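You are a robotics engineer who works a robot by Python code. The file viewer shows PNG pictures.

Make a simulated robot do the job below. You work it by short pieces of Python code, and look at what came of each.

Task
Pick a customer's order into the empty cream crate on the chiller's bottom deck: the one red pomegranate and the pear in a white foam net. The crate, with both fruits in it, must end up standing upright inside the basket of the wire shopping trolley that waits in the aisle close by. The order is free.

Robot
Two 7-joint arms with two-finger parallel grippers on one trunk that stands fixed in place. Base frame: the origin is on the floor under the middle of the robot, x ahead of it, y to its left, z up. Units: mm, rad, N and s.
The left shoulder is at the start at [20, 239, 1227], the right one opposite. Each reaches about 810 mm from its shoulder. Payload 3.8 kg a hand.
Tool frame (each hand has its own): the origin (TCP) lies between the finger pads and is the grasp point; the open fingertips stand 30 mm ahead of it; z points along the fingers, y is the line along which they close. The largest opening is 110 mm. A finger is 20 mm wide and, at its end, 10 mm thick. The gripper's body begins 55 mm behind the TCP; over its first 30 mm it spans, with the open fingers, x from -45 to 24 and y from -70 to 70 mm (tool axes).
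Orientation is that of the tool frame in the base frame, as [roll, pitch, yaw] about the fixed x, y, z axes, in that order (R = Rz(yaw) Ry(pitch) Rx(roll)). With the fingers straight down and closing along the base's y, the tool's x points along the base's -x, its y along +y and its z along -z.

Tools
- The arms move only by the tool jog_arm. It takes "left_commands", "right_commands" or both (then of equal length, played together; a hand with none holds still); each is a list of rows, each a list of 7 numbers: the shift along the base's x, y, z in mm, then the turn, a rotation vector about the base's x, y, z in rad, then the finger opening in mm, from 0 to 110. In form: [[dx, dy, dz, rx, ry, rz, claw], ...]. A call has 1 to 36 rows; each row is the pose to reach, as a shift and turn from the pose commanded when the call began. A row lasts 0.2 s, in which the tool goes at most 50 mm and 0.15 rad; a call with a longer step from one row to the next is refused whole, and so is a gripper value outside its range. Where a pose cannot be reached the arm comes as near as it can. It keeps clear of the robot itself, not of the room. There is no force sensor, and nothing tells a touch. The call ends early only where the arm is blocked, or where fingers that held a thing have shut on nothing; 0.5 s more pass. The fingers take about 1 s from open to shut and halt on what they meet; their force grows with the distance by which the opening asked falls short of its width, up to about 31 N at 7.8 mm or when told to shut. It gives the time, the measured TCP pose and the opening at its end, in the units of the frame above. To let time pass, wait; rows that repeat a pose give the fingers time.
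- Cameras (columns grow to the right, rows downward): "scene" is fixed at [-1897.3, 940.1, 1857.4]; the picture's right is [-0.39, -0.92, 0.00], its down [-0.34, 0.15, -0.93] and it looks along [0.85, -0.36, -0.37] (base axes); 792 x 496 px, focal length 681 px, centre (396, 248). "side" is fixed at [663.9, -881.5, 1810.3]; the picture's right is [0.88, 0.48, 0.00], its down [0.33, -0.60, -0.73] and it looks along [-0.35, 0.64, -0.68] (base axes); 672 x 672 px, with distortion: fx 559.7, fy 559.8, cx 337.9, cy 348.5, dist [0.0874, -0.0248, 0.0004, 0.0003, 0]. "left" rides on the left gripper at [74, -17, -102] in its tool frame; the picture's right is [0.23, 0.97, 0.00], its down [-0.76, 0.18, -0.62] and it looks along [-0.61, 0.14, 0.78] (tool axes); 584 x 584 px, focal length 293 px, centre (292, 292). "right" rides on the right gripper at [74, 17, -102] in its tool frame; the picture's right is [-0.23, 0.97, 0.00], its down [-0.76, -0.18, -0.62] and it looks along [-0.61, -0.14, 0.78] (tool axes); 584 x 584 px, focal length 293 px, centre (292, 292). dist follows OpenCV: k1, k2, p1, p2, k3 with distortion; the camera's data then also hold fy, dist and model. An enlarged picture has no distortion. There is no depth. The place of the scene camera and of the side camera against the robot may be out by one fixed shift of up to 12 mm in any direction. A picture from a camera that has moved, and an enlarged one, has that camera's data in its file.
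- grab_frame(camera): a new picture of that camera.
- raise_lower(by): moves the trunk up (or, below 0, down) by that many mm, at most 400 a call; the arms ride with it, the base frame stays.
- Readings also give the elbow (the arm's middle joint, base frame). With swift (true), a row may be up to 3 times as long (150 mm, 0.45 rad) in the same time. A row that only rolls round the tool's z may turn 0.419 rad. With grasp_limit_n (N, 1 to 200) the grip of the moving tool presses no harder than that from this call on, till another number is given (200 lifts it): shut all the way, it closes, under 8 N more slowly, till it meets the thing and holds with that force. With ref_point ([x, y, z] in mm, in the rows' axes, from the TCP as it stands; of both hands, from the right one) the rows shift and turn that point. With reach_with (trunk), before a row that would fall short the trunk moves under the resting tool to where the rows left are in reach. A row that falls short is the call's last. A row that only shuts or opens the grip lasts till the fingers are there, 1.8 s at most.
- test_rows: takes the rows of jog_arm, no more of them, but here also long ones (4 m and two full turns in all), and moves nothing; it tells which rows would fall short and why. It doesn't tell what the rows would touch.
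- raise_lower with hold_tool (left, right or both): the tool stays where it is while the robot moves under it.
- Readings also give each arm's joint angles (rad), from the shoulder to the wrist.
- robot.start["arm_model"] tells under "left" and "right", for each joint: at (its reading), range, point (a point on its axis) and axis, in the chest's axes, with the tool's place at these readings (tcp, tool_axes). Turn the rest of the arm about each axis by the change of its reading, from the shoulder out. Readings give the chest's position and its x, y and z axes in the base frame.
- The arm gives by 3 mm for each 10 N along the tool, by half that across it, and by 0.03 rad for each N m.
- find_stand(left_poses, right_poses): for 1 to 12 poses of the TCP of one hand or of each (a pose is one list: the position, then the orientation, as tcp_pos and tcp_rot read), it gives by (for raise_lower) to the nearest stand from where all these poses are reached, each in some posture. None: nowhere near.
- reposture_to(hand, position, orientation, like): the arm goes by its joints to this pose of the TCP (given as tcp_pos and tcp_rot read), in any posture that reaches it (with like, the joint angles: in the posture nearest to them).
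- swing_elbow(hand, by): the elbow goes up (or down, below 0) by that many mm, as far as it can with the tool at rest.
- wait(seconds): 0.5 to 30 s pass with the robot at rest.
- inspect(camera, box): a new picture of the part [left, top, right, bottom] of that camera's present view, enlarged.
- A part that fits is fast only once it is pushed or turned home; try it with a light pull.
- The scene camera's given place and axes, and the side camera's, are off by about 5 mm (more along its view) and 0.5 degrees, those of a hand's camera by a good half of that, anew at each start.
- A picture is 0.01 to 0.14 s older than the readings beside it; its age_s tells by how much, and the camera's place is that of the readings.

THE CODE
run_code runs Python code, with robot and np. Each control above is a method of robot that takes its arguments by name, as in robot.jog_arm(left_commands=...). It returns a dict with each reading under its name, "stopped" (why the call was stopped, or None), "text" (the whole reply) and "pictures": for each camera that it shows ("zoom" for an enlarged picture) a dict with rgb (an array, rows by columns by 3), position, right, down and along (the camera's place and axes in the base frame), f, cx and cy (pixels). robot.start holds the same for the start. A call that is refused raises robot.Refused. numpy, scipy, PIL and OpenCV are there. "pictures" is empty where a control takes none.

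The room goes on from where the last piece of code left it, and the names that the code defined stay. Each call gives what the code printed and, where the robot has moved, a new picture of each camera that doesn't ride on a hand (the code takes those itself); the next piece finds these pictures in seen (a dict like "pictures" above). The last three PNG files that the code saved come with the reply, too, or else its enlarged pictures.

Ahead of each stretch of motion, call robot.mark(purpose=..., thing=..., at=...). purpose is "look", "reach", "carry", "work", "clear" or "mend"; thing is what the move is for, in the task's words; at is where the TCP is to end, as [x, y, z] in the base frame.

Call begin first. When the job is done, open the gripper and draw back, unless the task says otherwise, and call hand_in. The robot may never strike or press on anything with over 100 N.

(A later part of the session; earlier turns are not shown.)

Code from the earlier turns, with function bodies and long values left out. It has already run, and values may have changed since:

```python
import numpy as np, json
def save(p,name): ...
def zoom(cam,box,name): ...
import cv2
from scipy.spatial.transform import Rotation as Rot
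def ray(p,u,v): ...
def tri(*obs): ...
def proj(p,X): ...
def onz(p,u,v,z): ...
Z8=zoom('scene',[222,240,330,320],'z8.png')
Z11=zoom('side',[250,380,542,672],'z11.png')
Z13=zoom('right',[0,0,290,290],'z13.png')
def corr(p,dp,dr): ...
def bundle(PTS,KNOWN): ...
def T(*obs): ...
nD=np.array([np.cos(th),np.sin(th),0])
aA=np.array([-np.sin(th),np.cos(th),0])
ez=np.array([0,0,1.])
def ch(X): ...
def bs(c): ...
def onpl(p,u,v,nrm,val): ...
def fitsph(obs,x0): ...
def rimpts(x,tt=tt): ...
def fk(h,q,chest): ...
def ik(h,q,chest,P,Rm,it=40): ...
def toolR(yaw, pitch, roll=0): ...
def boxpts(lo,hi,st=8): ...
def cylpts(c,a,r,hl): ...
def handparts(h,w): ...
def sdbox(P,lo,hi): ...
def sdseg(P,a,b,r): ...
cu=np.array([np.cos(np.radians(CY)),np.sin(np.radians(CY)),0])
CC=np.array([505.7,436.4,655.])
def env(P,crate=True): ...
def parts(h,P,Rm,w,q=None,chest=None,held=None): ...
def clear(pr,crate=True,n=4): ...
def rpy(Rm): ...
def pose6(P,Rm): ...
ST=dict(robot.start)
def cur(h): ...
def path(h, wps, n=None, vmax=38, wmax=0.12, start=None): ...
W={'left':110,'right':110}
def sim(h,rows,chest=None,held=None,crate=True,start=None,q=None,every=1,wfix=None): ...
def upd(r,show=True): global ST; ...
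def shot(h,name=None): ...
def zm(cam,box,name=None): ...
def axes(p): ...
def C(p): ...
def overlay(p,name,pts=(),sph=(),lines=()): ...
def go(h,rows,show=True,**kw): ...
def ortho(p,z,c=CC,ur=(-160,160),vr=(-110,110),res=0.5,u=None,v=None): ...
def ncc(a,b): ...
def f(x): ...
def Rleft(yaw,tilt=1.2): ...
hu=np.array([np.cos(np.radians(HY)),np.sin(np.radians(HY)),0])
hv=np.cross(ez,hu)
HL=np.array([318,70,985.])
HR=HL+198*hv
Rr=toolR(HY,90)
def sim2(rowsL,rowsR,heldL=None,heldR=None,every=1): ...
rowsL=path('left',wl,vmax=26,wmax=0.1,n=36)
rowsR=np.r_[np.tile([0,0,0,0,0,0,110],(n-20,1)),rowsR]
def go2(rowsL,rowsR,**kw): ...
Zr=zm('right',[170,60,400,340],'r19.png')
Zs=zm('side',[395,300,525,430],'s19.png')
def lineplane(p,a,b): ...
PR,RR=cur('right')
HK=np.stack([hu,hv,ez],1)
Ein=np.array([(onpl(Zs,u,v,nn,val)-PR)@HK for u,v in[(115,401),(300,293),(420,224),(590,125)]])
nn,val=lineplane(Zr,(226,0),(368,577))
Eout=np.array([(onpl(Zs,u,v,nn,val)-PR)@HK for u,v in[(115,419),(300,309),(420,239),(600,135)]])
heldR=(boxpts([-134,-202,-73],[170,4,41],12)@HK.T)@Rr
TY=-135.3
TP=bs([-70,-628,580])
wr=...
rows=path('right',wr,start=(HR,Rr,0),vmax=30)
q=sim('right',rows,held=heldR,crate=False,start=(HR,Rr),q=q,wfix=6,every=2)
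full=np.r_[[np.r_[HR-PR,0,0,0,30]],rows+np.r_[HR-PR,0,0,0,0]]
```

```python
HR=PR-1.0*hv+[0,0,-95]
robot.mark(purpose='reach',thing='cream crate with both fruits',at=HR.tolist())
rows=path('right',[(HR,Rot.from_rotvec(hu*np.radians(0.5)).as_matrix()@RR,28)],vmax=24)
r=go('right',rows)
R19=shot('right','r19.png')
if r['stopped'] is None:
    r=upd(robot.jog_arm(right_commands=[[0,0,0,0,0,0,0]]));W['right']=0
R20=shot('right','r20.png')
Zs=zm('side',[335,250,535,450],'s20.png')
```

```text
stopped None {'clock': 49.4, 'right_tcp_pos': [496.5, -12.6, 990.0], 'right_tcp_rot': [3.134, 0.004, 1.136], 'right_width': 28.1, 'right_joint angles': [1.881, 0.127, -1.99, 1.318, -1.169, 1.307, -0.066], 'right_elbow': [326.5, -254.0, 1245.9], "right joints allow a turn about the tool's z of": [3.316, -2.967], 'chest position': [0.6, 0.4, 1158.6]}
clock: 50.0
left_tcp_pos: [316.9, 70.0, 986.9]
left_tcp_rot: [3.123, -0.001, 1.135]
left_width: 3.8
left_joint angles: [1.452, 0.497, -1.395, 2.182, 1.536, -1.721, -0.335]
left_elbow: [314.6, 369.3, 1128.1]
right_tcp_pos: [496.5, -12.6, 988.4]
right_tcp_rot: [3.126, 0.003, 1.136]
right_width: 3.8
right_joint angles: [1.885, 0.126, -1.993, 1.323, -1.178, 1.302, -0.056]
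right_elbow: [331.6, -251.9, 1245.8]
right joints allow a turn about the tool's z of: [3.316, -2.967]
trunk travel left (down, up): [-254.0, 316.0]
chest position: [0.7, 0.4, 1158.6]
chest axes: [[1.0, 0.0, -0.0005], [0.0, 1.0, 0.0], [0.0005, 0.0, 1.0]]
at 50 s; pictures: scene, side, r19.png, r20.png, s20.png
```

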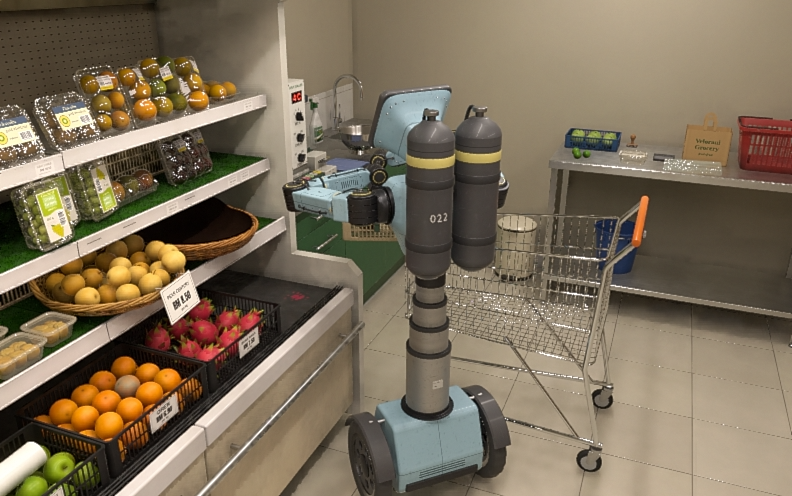

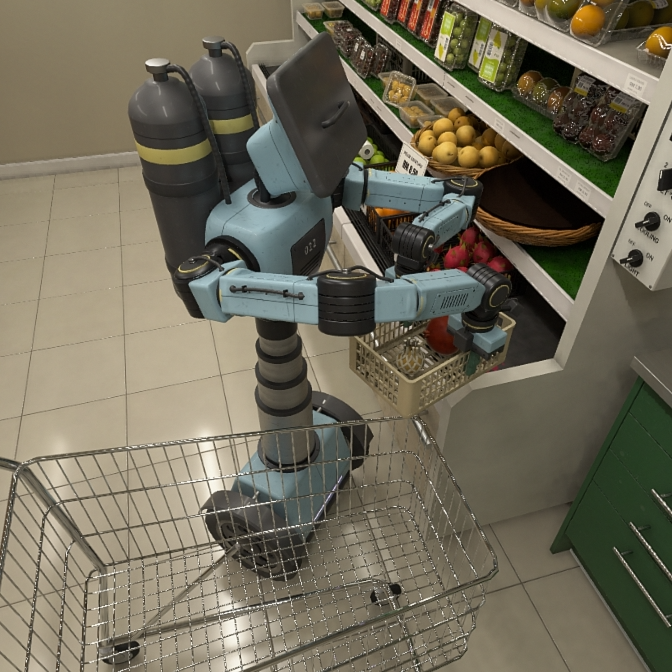

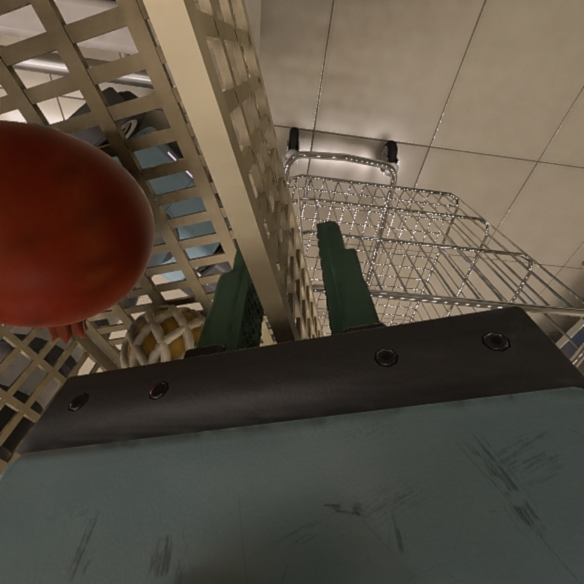

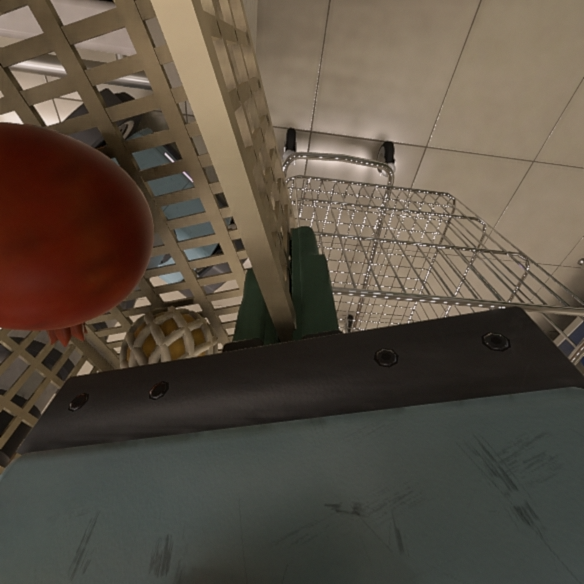

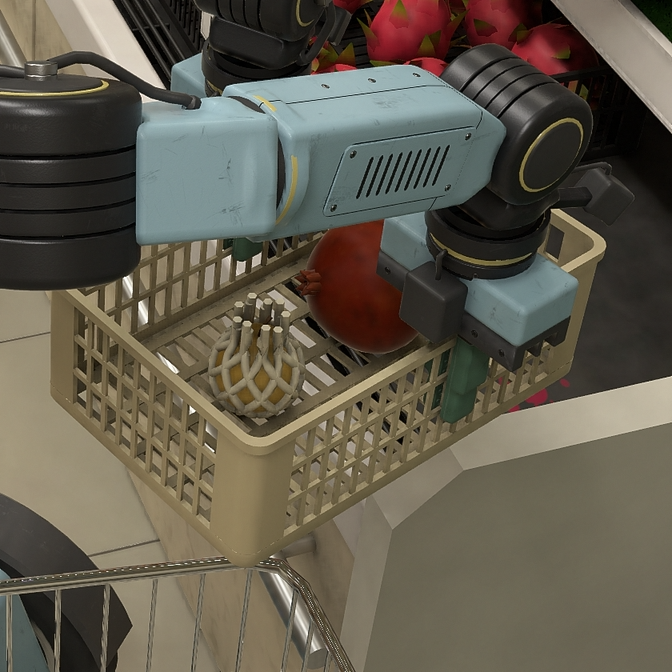

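```python
PL,RL=cur('left')
END=PL+[0,70,112]
robot.mark(purpose='clear',thing='cream crate with both fruits',at=END.tolist())
r=go('left',[[0,0,0,0,0,0,40]])
print(r['right_width'],r['right_tcp_pos'],r['right_tcp_rot'])
R21=shot('right','r21.png')
d=np.abs(R21['rgb'][:330,:200].astype(float)-R20['rgb'][:330,:200]).mean();print('change',d)
rows=path('left',[(PL+[0,0,45],RL,40),(PL+[0,3,90],RL,42),(END,RL,70)],vmax=30)
sim2(rows,np.zeros_like(rows),None,heldR)
if r['right_width']>2.5 and d<25:
    r=go('left',rows)
Zs=zm('side',[335,250,535,450],'s21.png')
```

```text
stopped None {'clock': 51.6, 'left_tcp_pos': [318.4, 69.5, 984.4], 'left_tcp_rot': [3.121, 0.001, 1.133], 'left_width': 40.1, 'left_joint angles': [1.45, 0.499, -1.395, 2.187, 1.531, -1.719, -0.333], 'left_elbow': [320.0, 368.7, 1128.0], "left joints allow a turn about the tool's z of": [2.618, -3.316], 'chest position': [0.6, 0.4, 1158.6]}
3.8 [497.0, -12.8, 987.7] [3.112, 0.006, 1.135]
change 6.2930909090909095
0  [ 0.49  2.18 -1.73] [ 0.12  1.33  1.3  -0.05] [(111, 'elbow', 'basket'), (142, 'upper', 'basket')] [(45, 'held', 'trolley'), (130, 'held', 'side')] [(3, 'fing', 'held'), (25, 'body', 'held')] [(105, 'fore')]
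1  [ 0.49  2.18 -1.75] [ 0.12  1.33  1.3  -0.05] [(116, 'elbow', 'basket'), (147, 'upper', 'basket')] [(45, 'held', 'trolley'), (130, 'held', 'side')] [(3, 'fing', 'held'), (42, 'body', 'held')] [(105, 'fore')]
2  [ 0.48  2.16 -1.78] [ 0.12  1.33  1.3  -0.05] [(125, 'elbow', 'basket'), (155, 'upper', 'basket')] [(45, 'held', 'trolley'), (130, 'held', 'side')] [(2, 'fing', 'held'), (67, 'body', 'held')] [(105, 'fore')]
3  [ 0.47  2.14 -1.81] [ 0.12  1.33  1.3  -0.05] [(135, 'elbow', 'basket'), (164, 'upper', 'basket')] [(45, 'held', 'trolley'), (130, 'held', 'side')] [(8, 'fing', 'held'), (93, 'body', 'held')] [(105, 'fore')]
4  [ 0.49  2.13 -1.85] [ 0.12  1.33  1.3  -0.05] [(142, 'elbow', 'basket'), (170, 'upper', 'basket')] [(45, 'held', 'trolley'), (130, 'held', 'side')] [(31, 'fing', 'held'), (105, 'body', 'fore')] [(105, 'fore')]
5  [ 0.56  2.15 -1.87] [ 0.12  1.33  1.3  -0.05] [(132, 'elbow', 'basket'), (163, 'upper', 'basket')] [(45, 'held', 'trolley'), (130, 'held', 'side')] [(42, 'fing', 'held'), (116, 'body', 'fore')] [(105, 'fore')]
6  [ 0.62  2.18 -1.88] [ 0.12  1.33  1.3  -0.05] [(124, 'elbow', 'basket'), (155, 'upper', 'basket')] [(45, 'held', 'trolley'), (130, 'held', 'side')] [(45, 'fing', 'held'), (124, 'fing', 'body')] [(105, 'fore')]
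7  [ 0.66  2.19 -1.89] [ 0.12  1.33  1.3  -0.05] [(118, 'elbow', 'basket'), (151, 'upper', 'basket')] [(45, 'held', 'trolley'), (130, 'held', 'side')] [(47, 'fing', 'held'), (128, 'fing', 'body')] [(105, 'fore')]
8  [ 0.68  2.2  -1.89] [ 0.12  1.33  1.3  -0.05] [(116, 'elbow', 'basket'), (149, 'upper', 'basket')] [(45, 'held', 'trolley'), (130, 'held', 'side')] [(47, 'fing', 'held'), (131, 'fing', 'body')] [(105, 'fore')]
stopped None {'clock': 53.8, 'left_tcp_pos': [314.9, 140.8, 1099.5], 'left_tcp_rot': [3.121, 0.006, 1.132], 'left_width': 69.8, 'left_joint angles': [1.751, 0.719, -1.297, 2.201, 1.902, -1.785, -0.469], 'left_elbow': [274.5, 429.9, 1213.2], "left joints allow a turn about the tool's z of": [2.618, -4.014], 'chest position': [1.0, 0.1, 1158.2]}
at 54 s; pictures: scene, side, r21.png, s21.png
```

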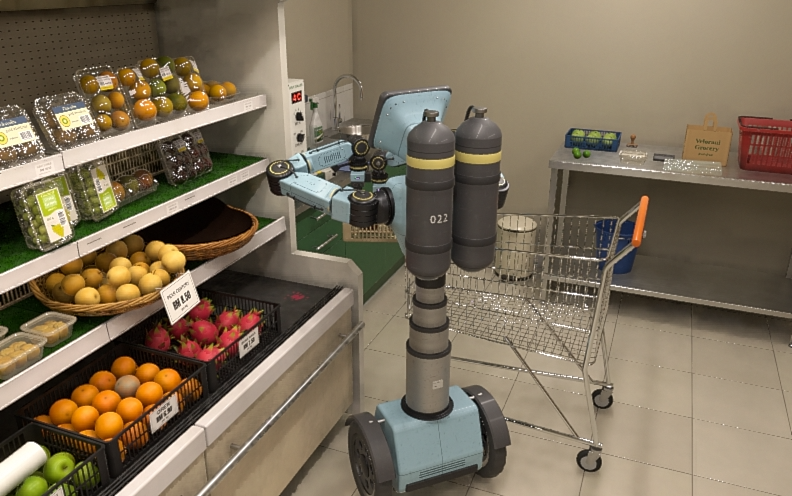

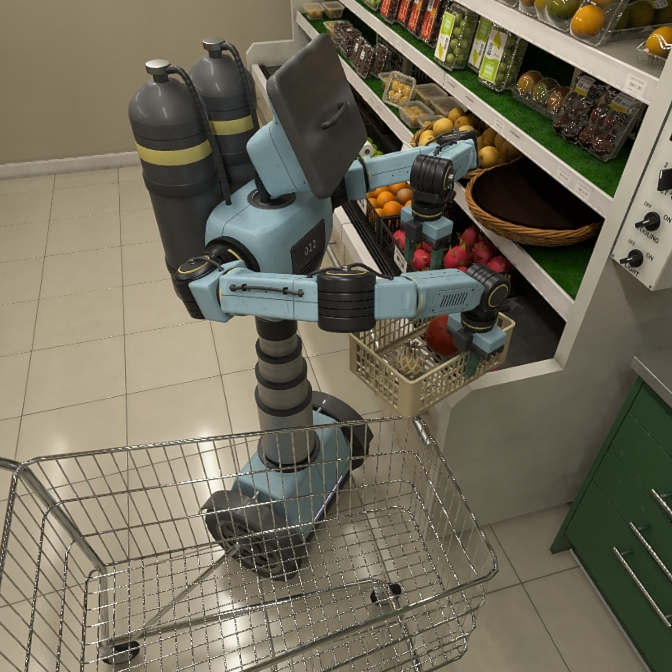

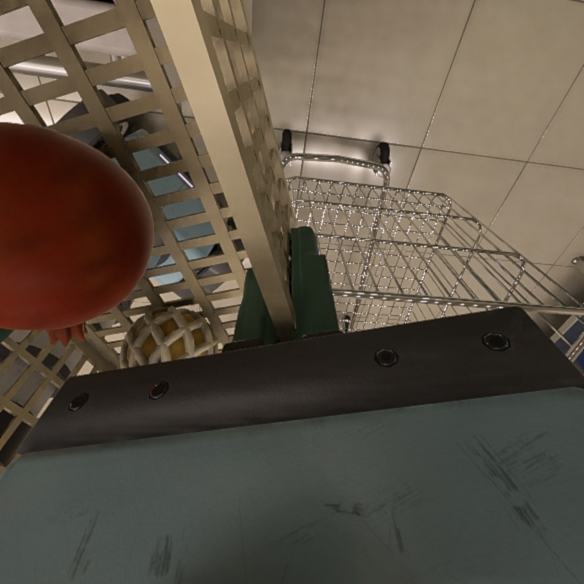

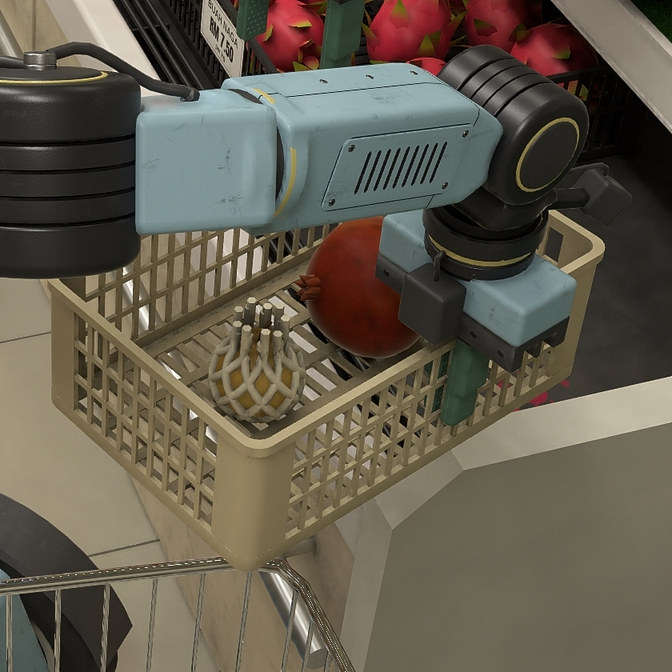

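```python
TP=bs([-70,-632,580])
robot.mark(purpose='carry',thing='cream crate with both fruits',at=TP.tolist())
wr=[(bs([255,-495,1008]),Rleft(-124,-0.5),0),(bs([60,-628,1005]),Rleft(TY,-0.5),0),(bs([-52,-632,900]),Rleft(TY,-0.5),0),(TP+[0,0,45],Rleft(TY,-0.5),0)]
rows=path('right',wr,vmax=30);print(len(rows))
sim2(np.zeros_like(rows)+[0,0,0,0,0,0,70],rows,None,heldR,every=3)
r=go('right',rows)
R22=shot('right','r22.png')
Zs=zm('side',[100,400,372,672],'s22.png');Zc=zm('scene',[440,255,572,345],'c22.png')
```

```text
32
0  [ 0.72  2.21 -1.78] [ 0.14  1.33  1.28 -0.06] [(137, 'elbow', 'basket'), (167, 'upper', 'basket')] [(46, 'held', 'trolley'), (132, 'fing', 'trolley')] [(46, 'fing', 'held'), (131, 'body', 'held')] [(105, 'fore')]
3  [ 0.72  2.21 -1.78] [ 0.3   1.35  1.31 -0.13] [(137, 'elbow', 'basket'), (167, 'upper', 'basket')] [(55, 'held', 'trolley'), (121, 'fing', 'trolley')] [(55, 'fing', 'held'), (123, 'body', 'held')] [(105, 'fore')]
6  [ 0.72  2.21 -1.78] [ 0.48  1.39  1.34 -0.2 ] [(137, 'elbow', 'basket'), (167, 'upper', 'basket')] [(58, 'held', 'trolley'), (115, 'fing', 'trolley')] [(111, 'fing', 'held'), (150, 'body', 'held')] [(105, 'fore')]
9  [ 0.72  2.21 -1.78] [ 0.66  1.42  1.35 -0.26] [(137, 'elbow', 'basket'), (167, 'upper', 'basket')] [(58, 'held', 'trolley'), (120, 'fing', 'trolley')] [(179, 'fing', 'held'), (202, 'body', 'held')] [(105, 'fore')]
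12  [ 0.72  2.21 -1.78] [ 0.83  1.44  1.37 -0.33] [(137, 'elbow', 'basket'), (167, 'upper', 'basket')] [(71, 'held', 'trolley'), (152, 'fing', 'trolley')] [(249, 'fing', 'held'), (263, 'body', 'held')] [(104, 'fore')]
15  [ 0.72  2.21 -1.78] [ 1.05  1.54  1.4  -0.4 ] [(137, 'elbow', 'basket'), (167, 'upper', 'basket')] [(83, 'held', 'trolley'), (132, 'fing', 'trolley')] [(305, 'fing', 'held'), (314, 'body', 'held')] [(104, 'fore')]
18  [ 0.72  2.21 -1.78] [ 1.23  1.64  1.33 -0.45] [(137, 'elbow', 'basket'), (167, 'upper', 'basket')] [(62, 'held', 'trolley'), (103, 'fing', 'trolley')] [(354, 'fing', 'held'), (371, 'body', 'held')] [(105, 'fore')]
21  [ 0.72  2.21 -1.78] [ 1.27  1.62  1.14 -0.49] [(137, 'elbow', 'basket'), (167, 'upper', 'basket')] [(64, 'held', 'trolley'), (75, 'body', 'trolley')] [(398, 'fing', 'held'), (427, 'body', 'held')] [(108, 'fore')]
24  [ 0.72  2.21 -1.78] [ 1.17  1.5   0.89 -0.53] [(137, 'elbow', 'basket'), (167, 'upper', 'basket')] [(63, 'body', 'trolley'), (65, 'held', 'trolley')] [(443, 'body', 'upper'), (444, 'fing', 'held')] [(114, 'fore')]
27  [ 0.72  2.21 -1.78] [ 1.03  1.29  0.69 -0.62] [(137, 'elbow', 'basket'), (167, 'upper', 'basket')] [(49, 'wrist', 'trolley'), (63, 'body', 'trolley')] [(428, 'body', 'upper'), (435, 'wrist', 'upper')] [(121, 'fore')]
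30  [ 0.72  2.21 -1.78] [ 0.9   1.04  0.61 -0.76] [(137, 'elbow', 'basket'), (167, 'upper', 'basket')] [(49, 'wrist', 'trolley'), (63, 'body', 'trolley')] [(418, 'body', 'upper'), (430, 'wrist', 'upper')] [(124, 'fore')]
31  [ 0.72  2.21 -1.78] [ 0.88  1.01  0.6  -0.78] [(137, 'elbow', 'basket'), (167, 'upper', 'basket')] [(49, 'wrist', 'trolley'), (63, 'body', 'trolley')] [(416, 'body', 'upper'), (429, 'wrist', 'upper')] [(124, 'fore')]
stopped None {'clock': 61.3, 'right_tcp_pos': [392.4, -499.5, 627.4], 'right_tcp_rot': [-3.113, -0.003, 0.777], 'right_width': 3.8, 'right_joint angles': [1.103, 0.922, -2.094, 1.007, -1.248, 0.684, -0.777], 'right_elbow': [204.1, -481.9, 1047.0], "right joints allow a turn about the tool's z of": [3.84, -2.269], 'chest position': [0.9, -0.4, 1157.9]}
at 61 s; pictures: scene, side, r22.png, s22.png, c22.png
```

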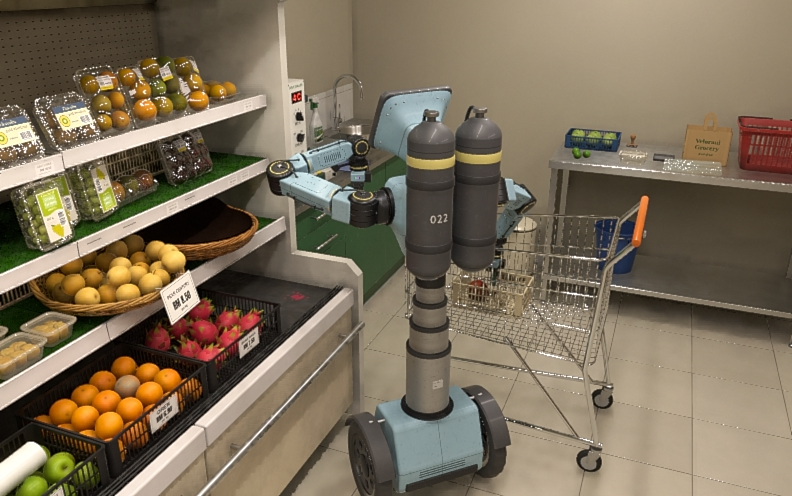

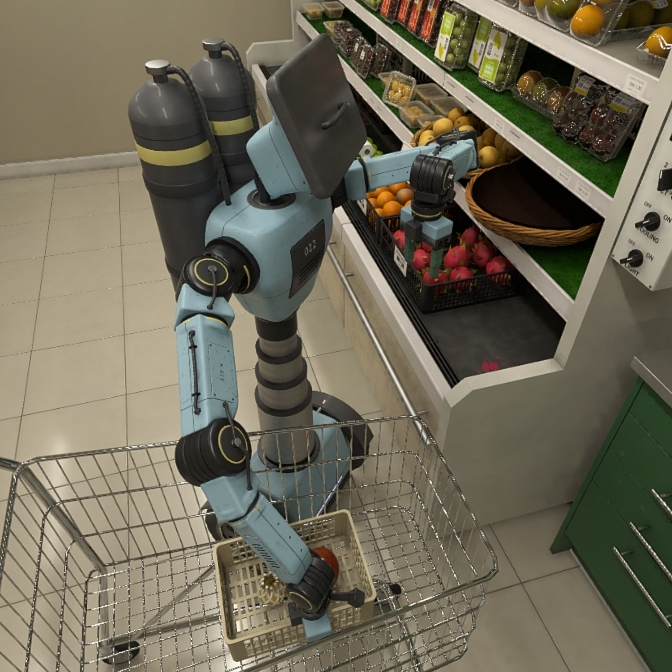

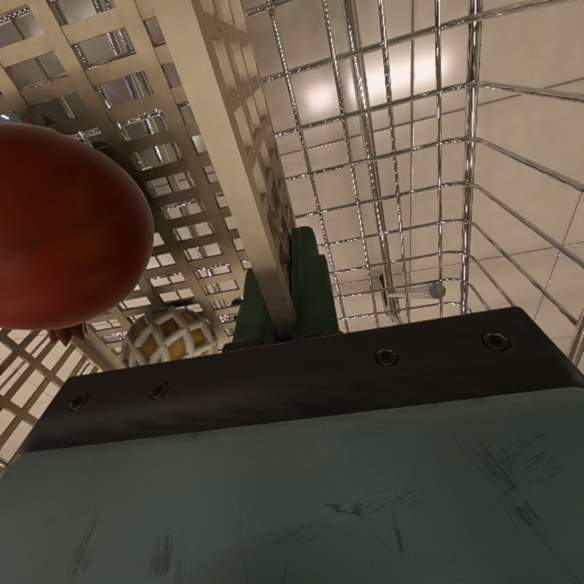

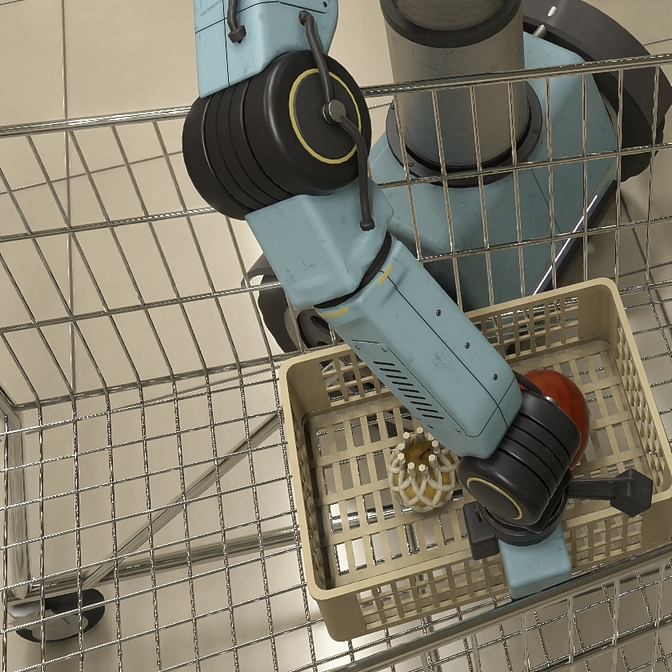

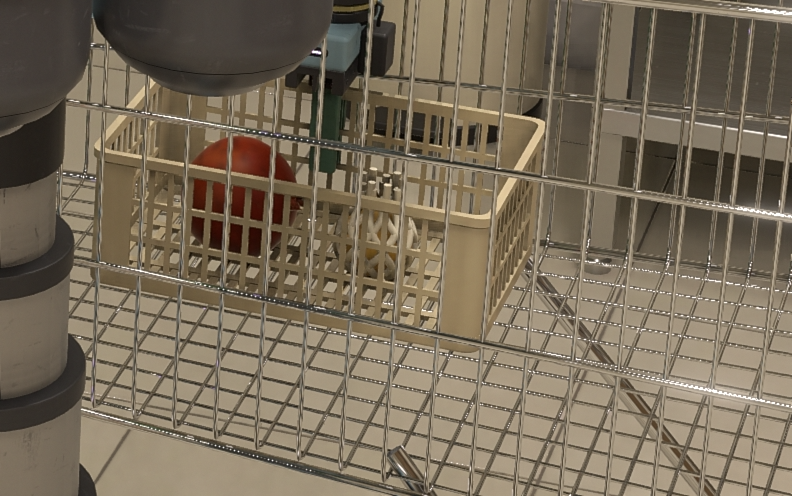

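```python
nn,val=lineplane(Zs,(40,403),(275,362));print('near edge',[ch(onpl(Zc,u,v,nn,val)) for u,v in[(85,412),(370,492)]])
nn,val=lineplane(R22,(476,0),(465,310));print('far edge',[ch(onpl(Zc,u,v,nn,val)) for u,v in[(545,245),(790,281),(65,175)]])
c0=bs([-70,-690,0])
def wire(a):
    g=a.astype(np.float32).mean(2);return np.repeat(np.abs(g-cv2.medianBlur(g.astype(np.uint8),31))[...,None],3,2)
for z in range(490,526,2):
    k=dict(c=c0,ur=(-110,90),vr=(-45,45),u=nD,v=aA)
    print(z,round(ncc(wire(ortho(R22,z,**k)),wire(ortho(Z13,z,**k))),2),round(ncc(wire(ortho(Z11,z,c=bs([-20,-520,0]),ur=(-120,150),vr=(-80,80),u=nD,v=aA)),wire(ortho(Z13,z,c=bs([-20,-520,0]),ur=(-120,150),vr=(-80,80),u=nD,v=aA))),2))
for nm,o in dict(a=[(Zs,283,366),(Zc,484,217)],b=[(Zs,312,595),(Zc,543,121)],c=[(Zs,610,281),(Zc,97,146)]).items():
    X,e=T(*o);print(nm,ch(X),e)
Xa=T((Zs,283,366),(Zc,484,217))[0]
print('bottom',ch(onpl(Zc,470,352,aA,ch(Xa)[1]-1)))
print('first pose: bottom',onpl(Z8,560,438,cu,CC@cu-149),'top',onpl(Z8,560,281,cu,CC@cu-152))
```

```text
near edge [array([  35.002, -358.422,  494.931]), array([-187.873, -334.201,  489.243])]
far edge [array([-222.754, -772.816,  492.828]), array([-416.234, -792.205,  488.649]), array([ 175.494, -733.171,  500.809])]
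490 -0.09 -0.03
492 -0.06 -0.01
494 -0.0 0.04
496 0.06 0.15
498 0.11 0.28
500 0.15 0.32
502 0.16 0.24
504 0.12 0.13
506 0.06 0.05
508 0.01 -0.01
510 -0.03 -0.04
512 -0.04 -0.06
514 -0.04 -0.07
516 -0.04 -0.08
518 -0.03 -0.08
520 -0.03 -0.07
522 -0.02 -0.06
524 -0.03 -0.04
a [-237.297 -437.3    670.869] [2.9, 2.9]
b [-240.21  -630.18   666.302] [2.9, 2.9]
c [  56.55  -439.385  673.675] [1.6, 1.6]
bottom [-231.851 -438.3    560.388]
first pose: bottom [365.23  358.244 657.859] top [362.784 353.583 764.385]
at 61 s; pictures: none, as the robot has not moved
```

```python
rv=-nD*np.radians(2.3)-aA*np.radians(0.5)
rows=[list(np.r_[0,0,-54*k,rv*min(1,k*1.3),0]) for k in(0.15,0.38,0.6,0.78,0.9,0.96,1.0)]
r=go('right',rows)
R23=shot('right','r23.png')
Zc=zm('scene',[440,255,572,345],'c23.png')
```

```text
stopped None {'clock': 63.0, 'right_tcp_pos': [393.4, -500.5, 573.7], 'right_tcp_rot': [3.134, -0.018, 0.777], 'right_width': 3.8, 'right_joint angles': [0.915, 0.782, -1.997, 0.738, -1.14, 0.62, -0.934], 'right_elbow': [207.8, -446.8, 997.3], "right joints allow a turn about the tool's z of": [4.014, -2.094], 'chest position': [0.9, -0.4, 1157.9]}
at 63 s; pictures: scene, side, r23.png, c23.png
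```

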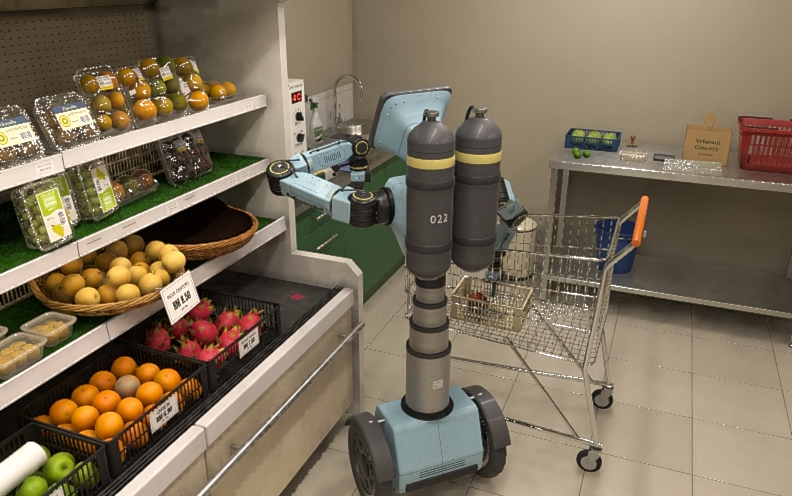

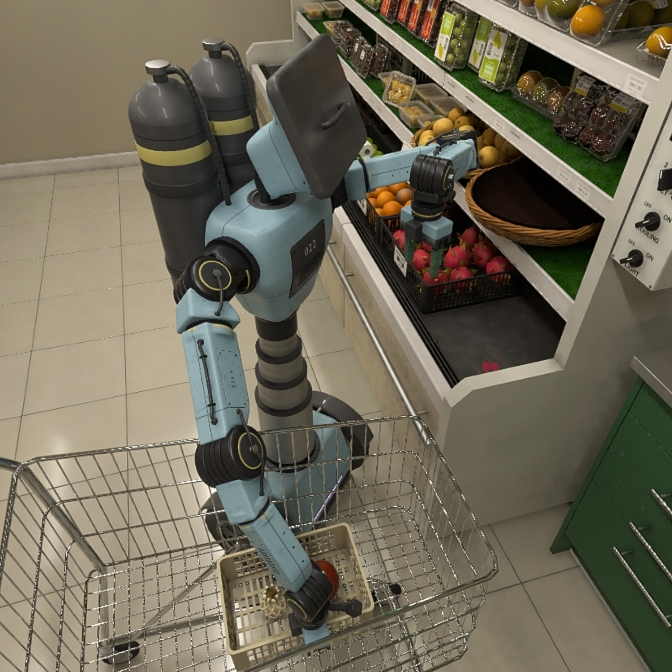

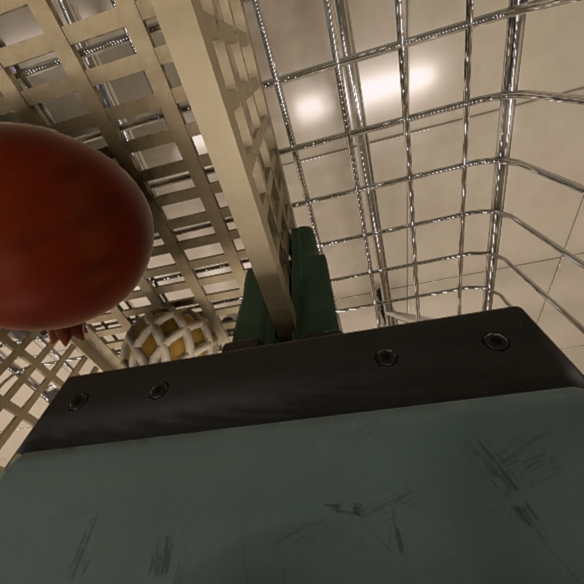

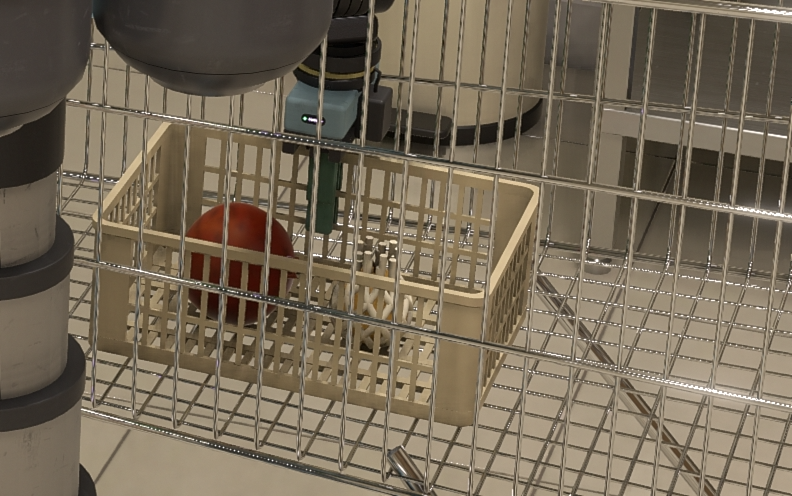

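```python
for z in range(486,512,1):
    k=dict(c=bs([-60,-700,0]),ur=(-90,70),vr=(-40,45),u=nD,v=aA)
    print(z,round(ncc(wire(ortho(R22,z,**k)),wire(ortho(R23,z,**k))),2),round(ncc(wire(ortho(Z13,z,**k)),wire(ortho(R23,z,**k))),2))
for a,b in [((388,103),(404,42)),((391,153),(407,117)),((399,194),(411,176)),((439,185),(466,164)),((343,115),(337,63)),((438,89),(470,21))]:
    X,e=T((R22,*a),(R23,*b));print(ch(X),e)
PR,RR=cur('right')
print('crate base edge',[ch(onpl(R23,u,v,RR[:,1],PR@RR[:,1]+1.5)) for u,v in[(241,0),(290,200)]])
```

```text
486 0.34 -0.05
487 0.34 -0.05
488 0.36 -0.04
489 0.36 -0.04
490 0.36 -0.03
491 0.37 -0.02
492 0.37 -0.01
493 0.37 0.01
494 0.37 0.03
495 0.37 0.05
496 0.36 0.07
497 0.36 0.09
498 0.36 0.1
499 0.35 0.12
500 0.34 0.13
501 0.33 0.13
502 0.32 0.13
503 0.3 0.13
504 0.29 0.12
505 0.27 0.12
506 0.26 0.12
507 0.24 0.11
508 0.23 0.1
509 0.21 0.1
510 0.2 0.1
511 0.18 0.1
[  -4.195 -660.37   656.344] [7.8, 7.8]
[  -7.88  -657.335  669.015] [9.4, 9.4]
[ -13.482 -658.637  667.154] [11.6, 11.6]
[ -39.462 -691.526  602.386] [12.1, 12.1]
[  -0.906 -649.794  694.856] [5.0, 5.0]
[  -6.359 -678.255  628.716] [9.8, 9.8]
crate base edge [array([  22.245, -634.579,  534.736]), array([ -50.45 , -634.342,  534.296])]
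at 63 s; pictures: none, as the robot has not moved
```

```python
def period(p,z,c,ur,vr):
    a=wire(ortho(p,z,c=c,ur=ur,vr=vr,u=nD,v=aA))[...,0].mean(0);x=np.arange(*ur,0.5);a=(a-a.mean())*np.hanning(len(a))**0.5
    Ts=np.arange(28,42,0.02);s=[sum(abs((a*np.exp(2j*np.pi*x*h/t)).sum())**2 for h in(1,2,3,4)) for t in Ts];return Ts[np.argmax(s)]
t1=period(Z11,497,bs([-20,-520,0]),(-150,220),(-80,80));t2=period(Z13,497,bs([-20,-620,0]),(-250,150),(-60,60))
t3=period(R23,497,bs([-60,-690,0]),(-110,95),(-30,30));t4=period(R22,497,bs([-60,-700,0]),(-140,115),(-25,25))
print(t1,t2,t3,t4)
for p,t in((R23,t3),(R22,t4)):
    zc=C(p)['position'][2];print(zc-(zc-497)*(t1+t2)/2/t)
nn,val=lineplane(R23,(520,0),(488,305));print('far edge',[ch(onpl(Zc,u,v,nn,val)) for u,v in[(545,245),(790,281),(65,175)]])
Zr=zm('right',[220,0,460,240],'r24.png')
Zs=zm('side',[190,490,400,672],'s24.png')
```

```text
32.139999999999915 31.899999999999917 31.71999999999992 31.69999999999992
495.2940686210018
494.66331170662755
far edge [array([-223.212, -770.106,  494.153]), array([-416.714, -787.35 ,  491.014]), array([ 176.048, -734.918,  499.948])]
at 63 s; pictures: r24.png, s24.png
```

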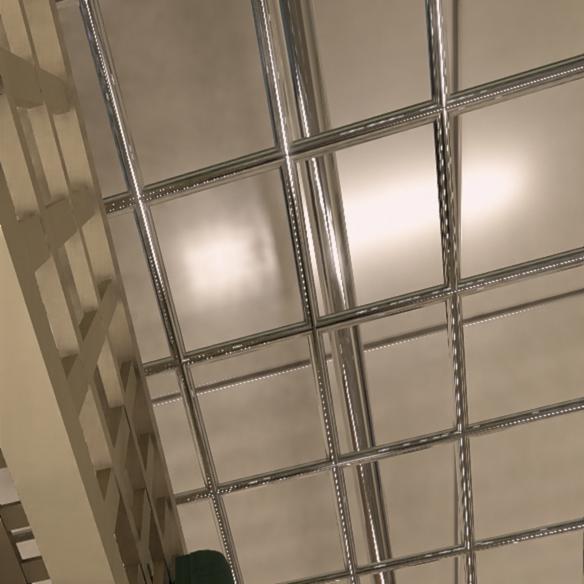

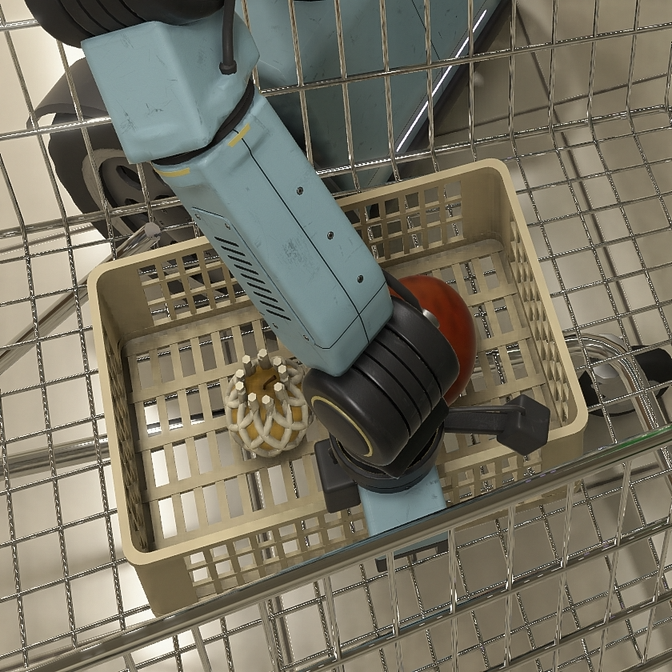

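```python
r=go('right',[[0,0,-2.5,0,0,0,0],[0,0,-4.5,0,0,0,0]])
Zc=zm('scene',[440,255,572,345],'c25.png')
PR,RR=cur('right')
END=bs([-45,-590,985])
rows=path('right',[(PR+[0,0,100],RR,44),(bs([-60,-610,800]),RR,80),(END,RR,110)],vmax=36,start=(PR,RR,44))
sim('right',rows,crate=False,every=2)
```

```text
stopped None {'clock': 63.9, 'right_tcp_pos': [392.7, -500.9, 569.3], 'right_tcp_rot': [-3.14, -0.014, 0.777], 'right_width': 3.8, 'right_joint angles': [0.894, 0.761, -1.977, 0.691, -1.115, 0.639, -0.974], 'right_elbow': [209.5, -440.6, 987.9], "right joints allow a turn about the tool's z of": [4.189, -2.094], 'chest position': [0.8, -0.3, 1157.9]}
0 [ -73. -632.  581.] [ 0.93  0.8  -2.01  0.77 -1.15  0.63 -0.93]  [ 209. -451. 1002.] [(52, 'wrist', 'trolley'), (64, 'body', 'trolley'), (70, 'cam', 'trolley')]
2 [ -73. -632.  637.] [ 1.14  0.96 -2.13  1.08 -1.3   0.65 -0.72]  [ 202. -488. 1058.] [(50, 'wrist', 'trolley'), (64, 'body', 'trolley'), (69, 'cam', 'trolley')]
4 [ -72. -629.  704.] [ 1.36  1.1  -2.19  1.34 -1.45  0.75 -0.57]  [ 181. -516. 1106.] [(54, 'wrist', 'trolley'), (67, 'body', 'trolley'), (70, 'cam', 'trolley')]
6 [ -64. -616.  769.] [ 1.56  1.22 -2.21  1.56 -1.56  0.91 -0.45]  [ 152. -534. 1139.] [(75, 'fing', 'trolley'), (80, 'body', 'trolley'), (83, 'cam', 'trolley')]
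8 [ -57. -605.  835.] [ 1.72  1.32 -2.17  1.71 -1.59  1.1  -0.39]  [ 126. -545. 1157.] [(77, 'fing', 'trolley'), (90, 'body', 'trolley'), (111, 'cam', 'trolley')]
10 [ -51. -598.  902.] [ 1.86  1.38 -2.11  1.81 -1.57  1.3  -0.37]  [ 107. -551. 1168.] [(81, 'fing', 'trolley'), (123, 'body', 'trolley'), (158, 'cam', 'trolley')]
12 [ -47. -592.  960.] [ 1.97  1.4  -2.05  1.85 -1.52  1.46 -0.35]  [ 100. -552. 1177.] [(99, 'fing', 'trolley'), (167, 'body', 'trolley'), (207, 'cam', 'trolley')]
14 [ -45. -590.  985.] [ 2.02  1.4  -2.02  1.86 -1.5   1.53 -0.34]  [  99. -552. 1181.] [(113, 'fing', 'trolley'), (188, 'body', 'trolley'), (212, 'upper', 'trolley')]
at 64 s; pictures: scene, side, c25.png
```

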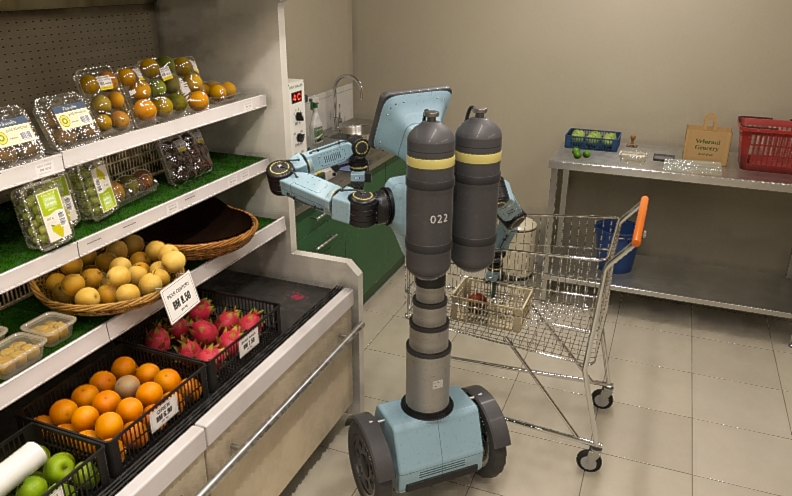

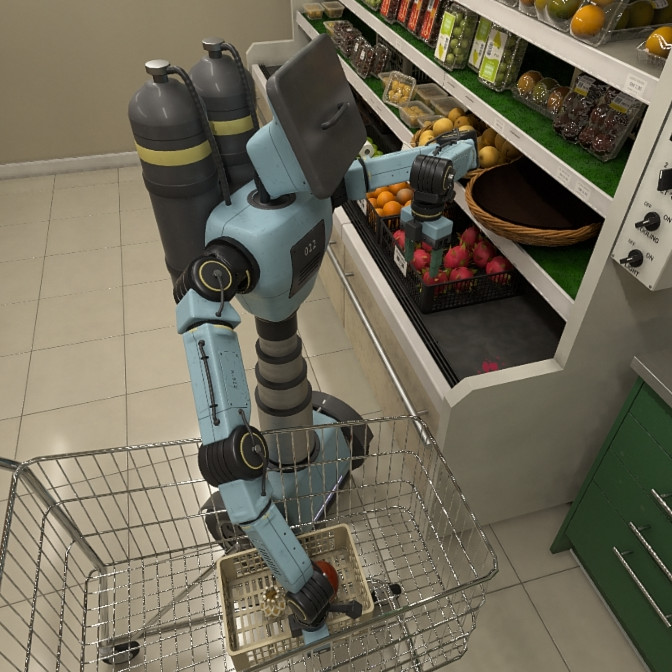

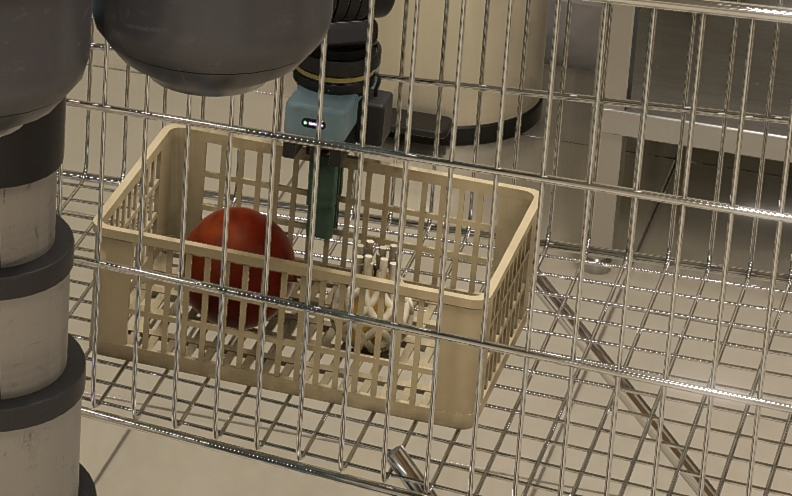

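```python
robot.mark(purpose='clear',thing='cream crate with both fruits',at=END.tolist())
r=go('right',[[0,0,0,0,0,0,44]])
R26=shot('right')
if r['right_width']>38:
    r=go('right',rows)
R27=shot('right','r27.png')
Zc=zm('scene',[390,180,670,400],'c27.png');Zs=zm('side',[150,440,440,672],'s27.png')
```

```text
stopped None {'clock': 65.4, 'right_tcp_pos': [392.8, -501.1, 568.2], 'right_tcp_rot': [3.133, -0.015, 0.776], 'right_width': 44.0, 'right_joint angles': [0.892, 0.761, -1.979, 0.693, -1.122, 0.625, -0.963], 'right_elbow': [209.9, -440.6, 992.4], "right joints allow a turn about the tool's z of": [4.189, -2.094], 'chest position': [0.5, 0.1, 1157.9]}
stopped None {'clock': 68.8, 'right_tcp_pos': [382.3, -449.1, 986.4], 'right_tcp_rot': [3.127, -0.017, 0.78], 'right_width': 110.3, 'right_joint angles': [1.915, 1.41, -1.897, 1.868, -1.522, 1.546, -0.33], 'right_elbow': [97.4, -554.2, 1174.8], "right joints allow a turn about the tool's z of": [3.316, -2.618], 'chest position': [0.5, 0.1, 1158.4]}
at 69 s; pictures: scene, side, r27.png, c27.png, s27.png
```

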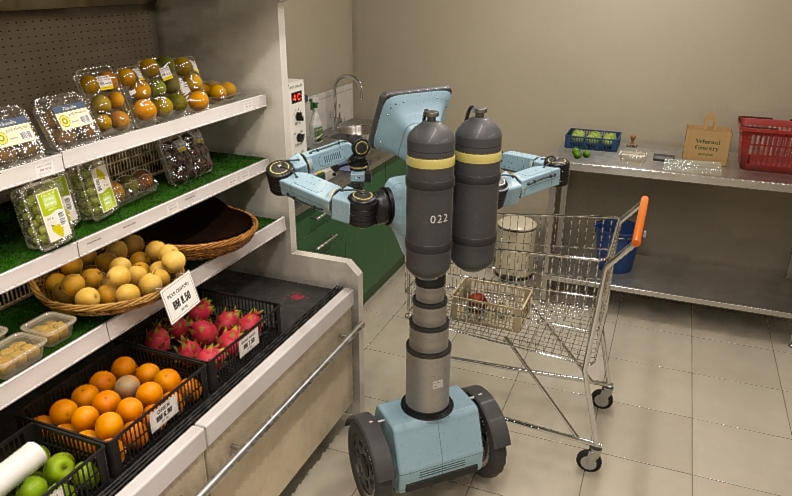

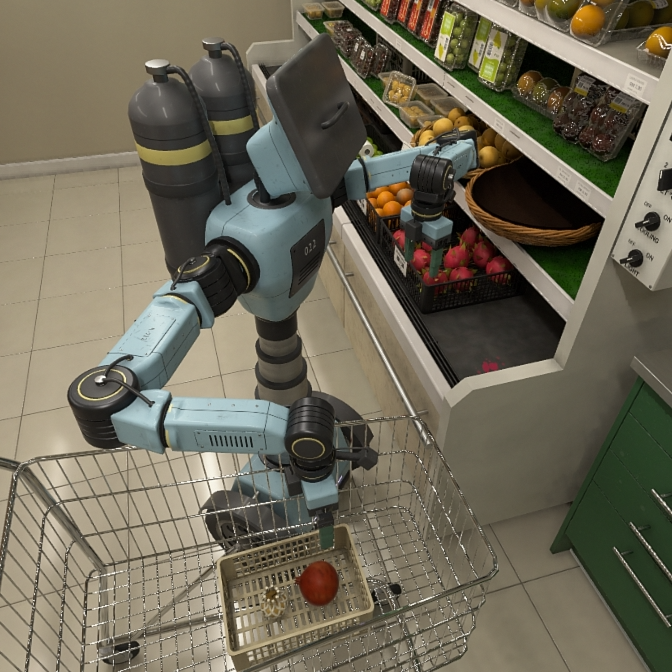

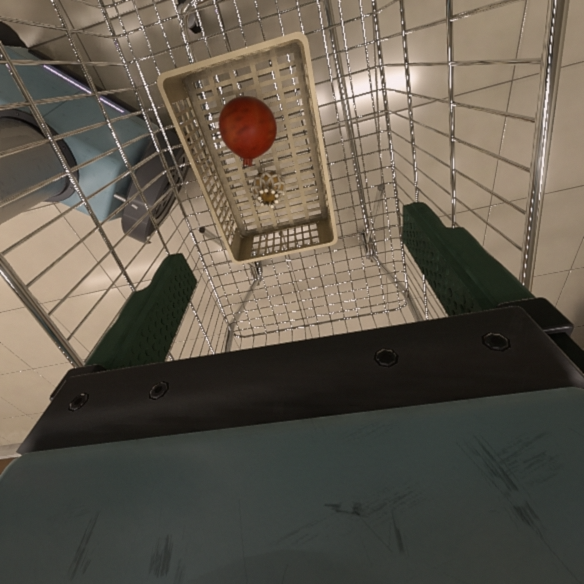

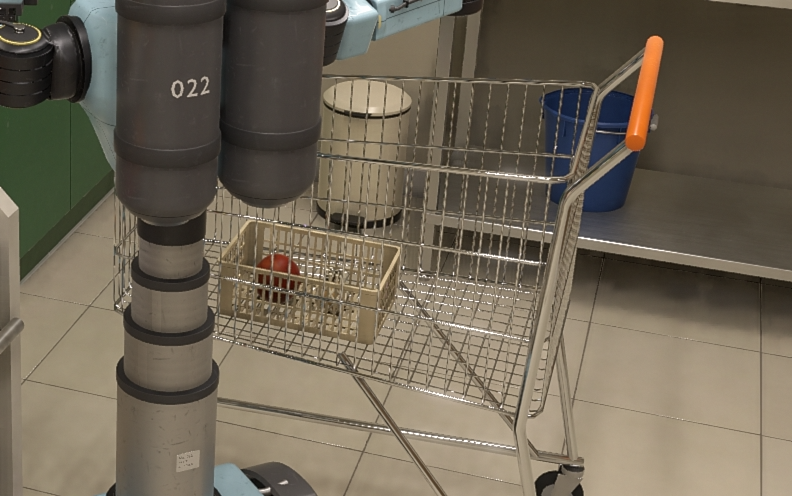

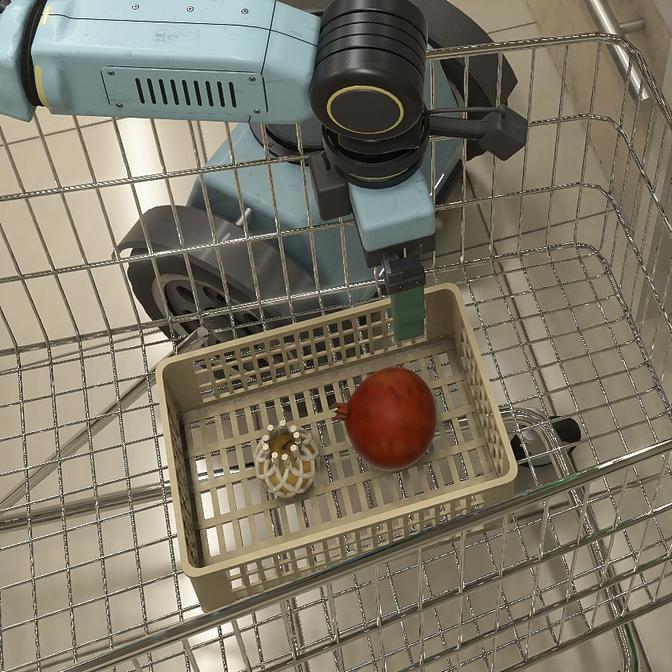

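Request:
hand_in()

```text
Handed in.
```

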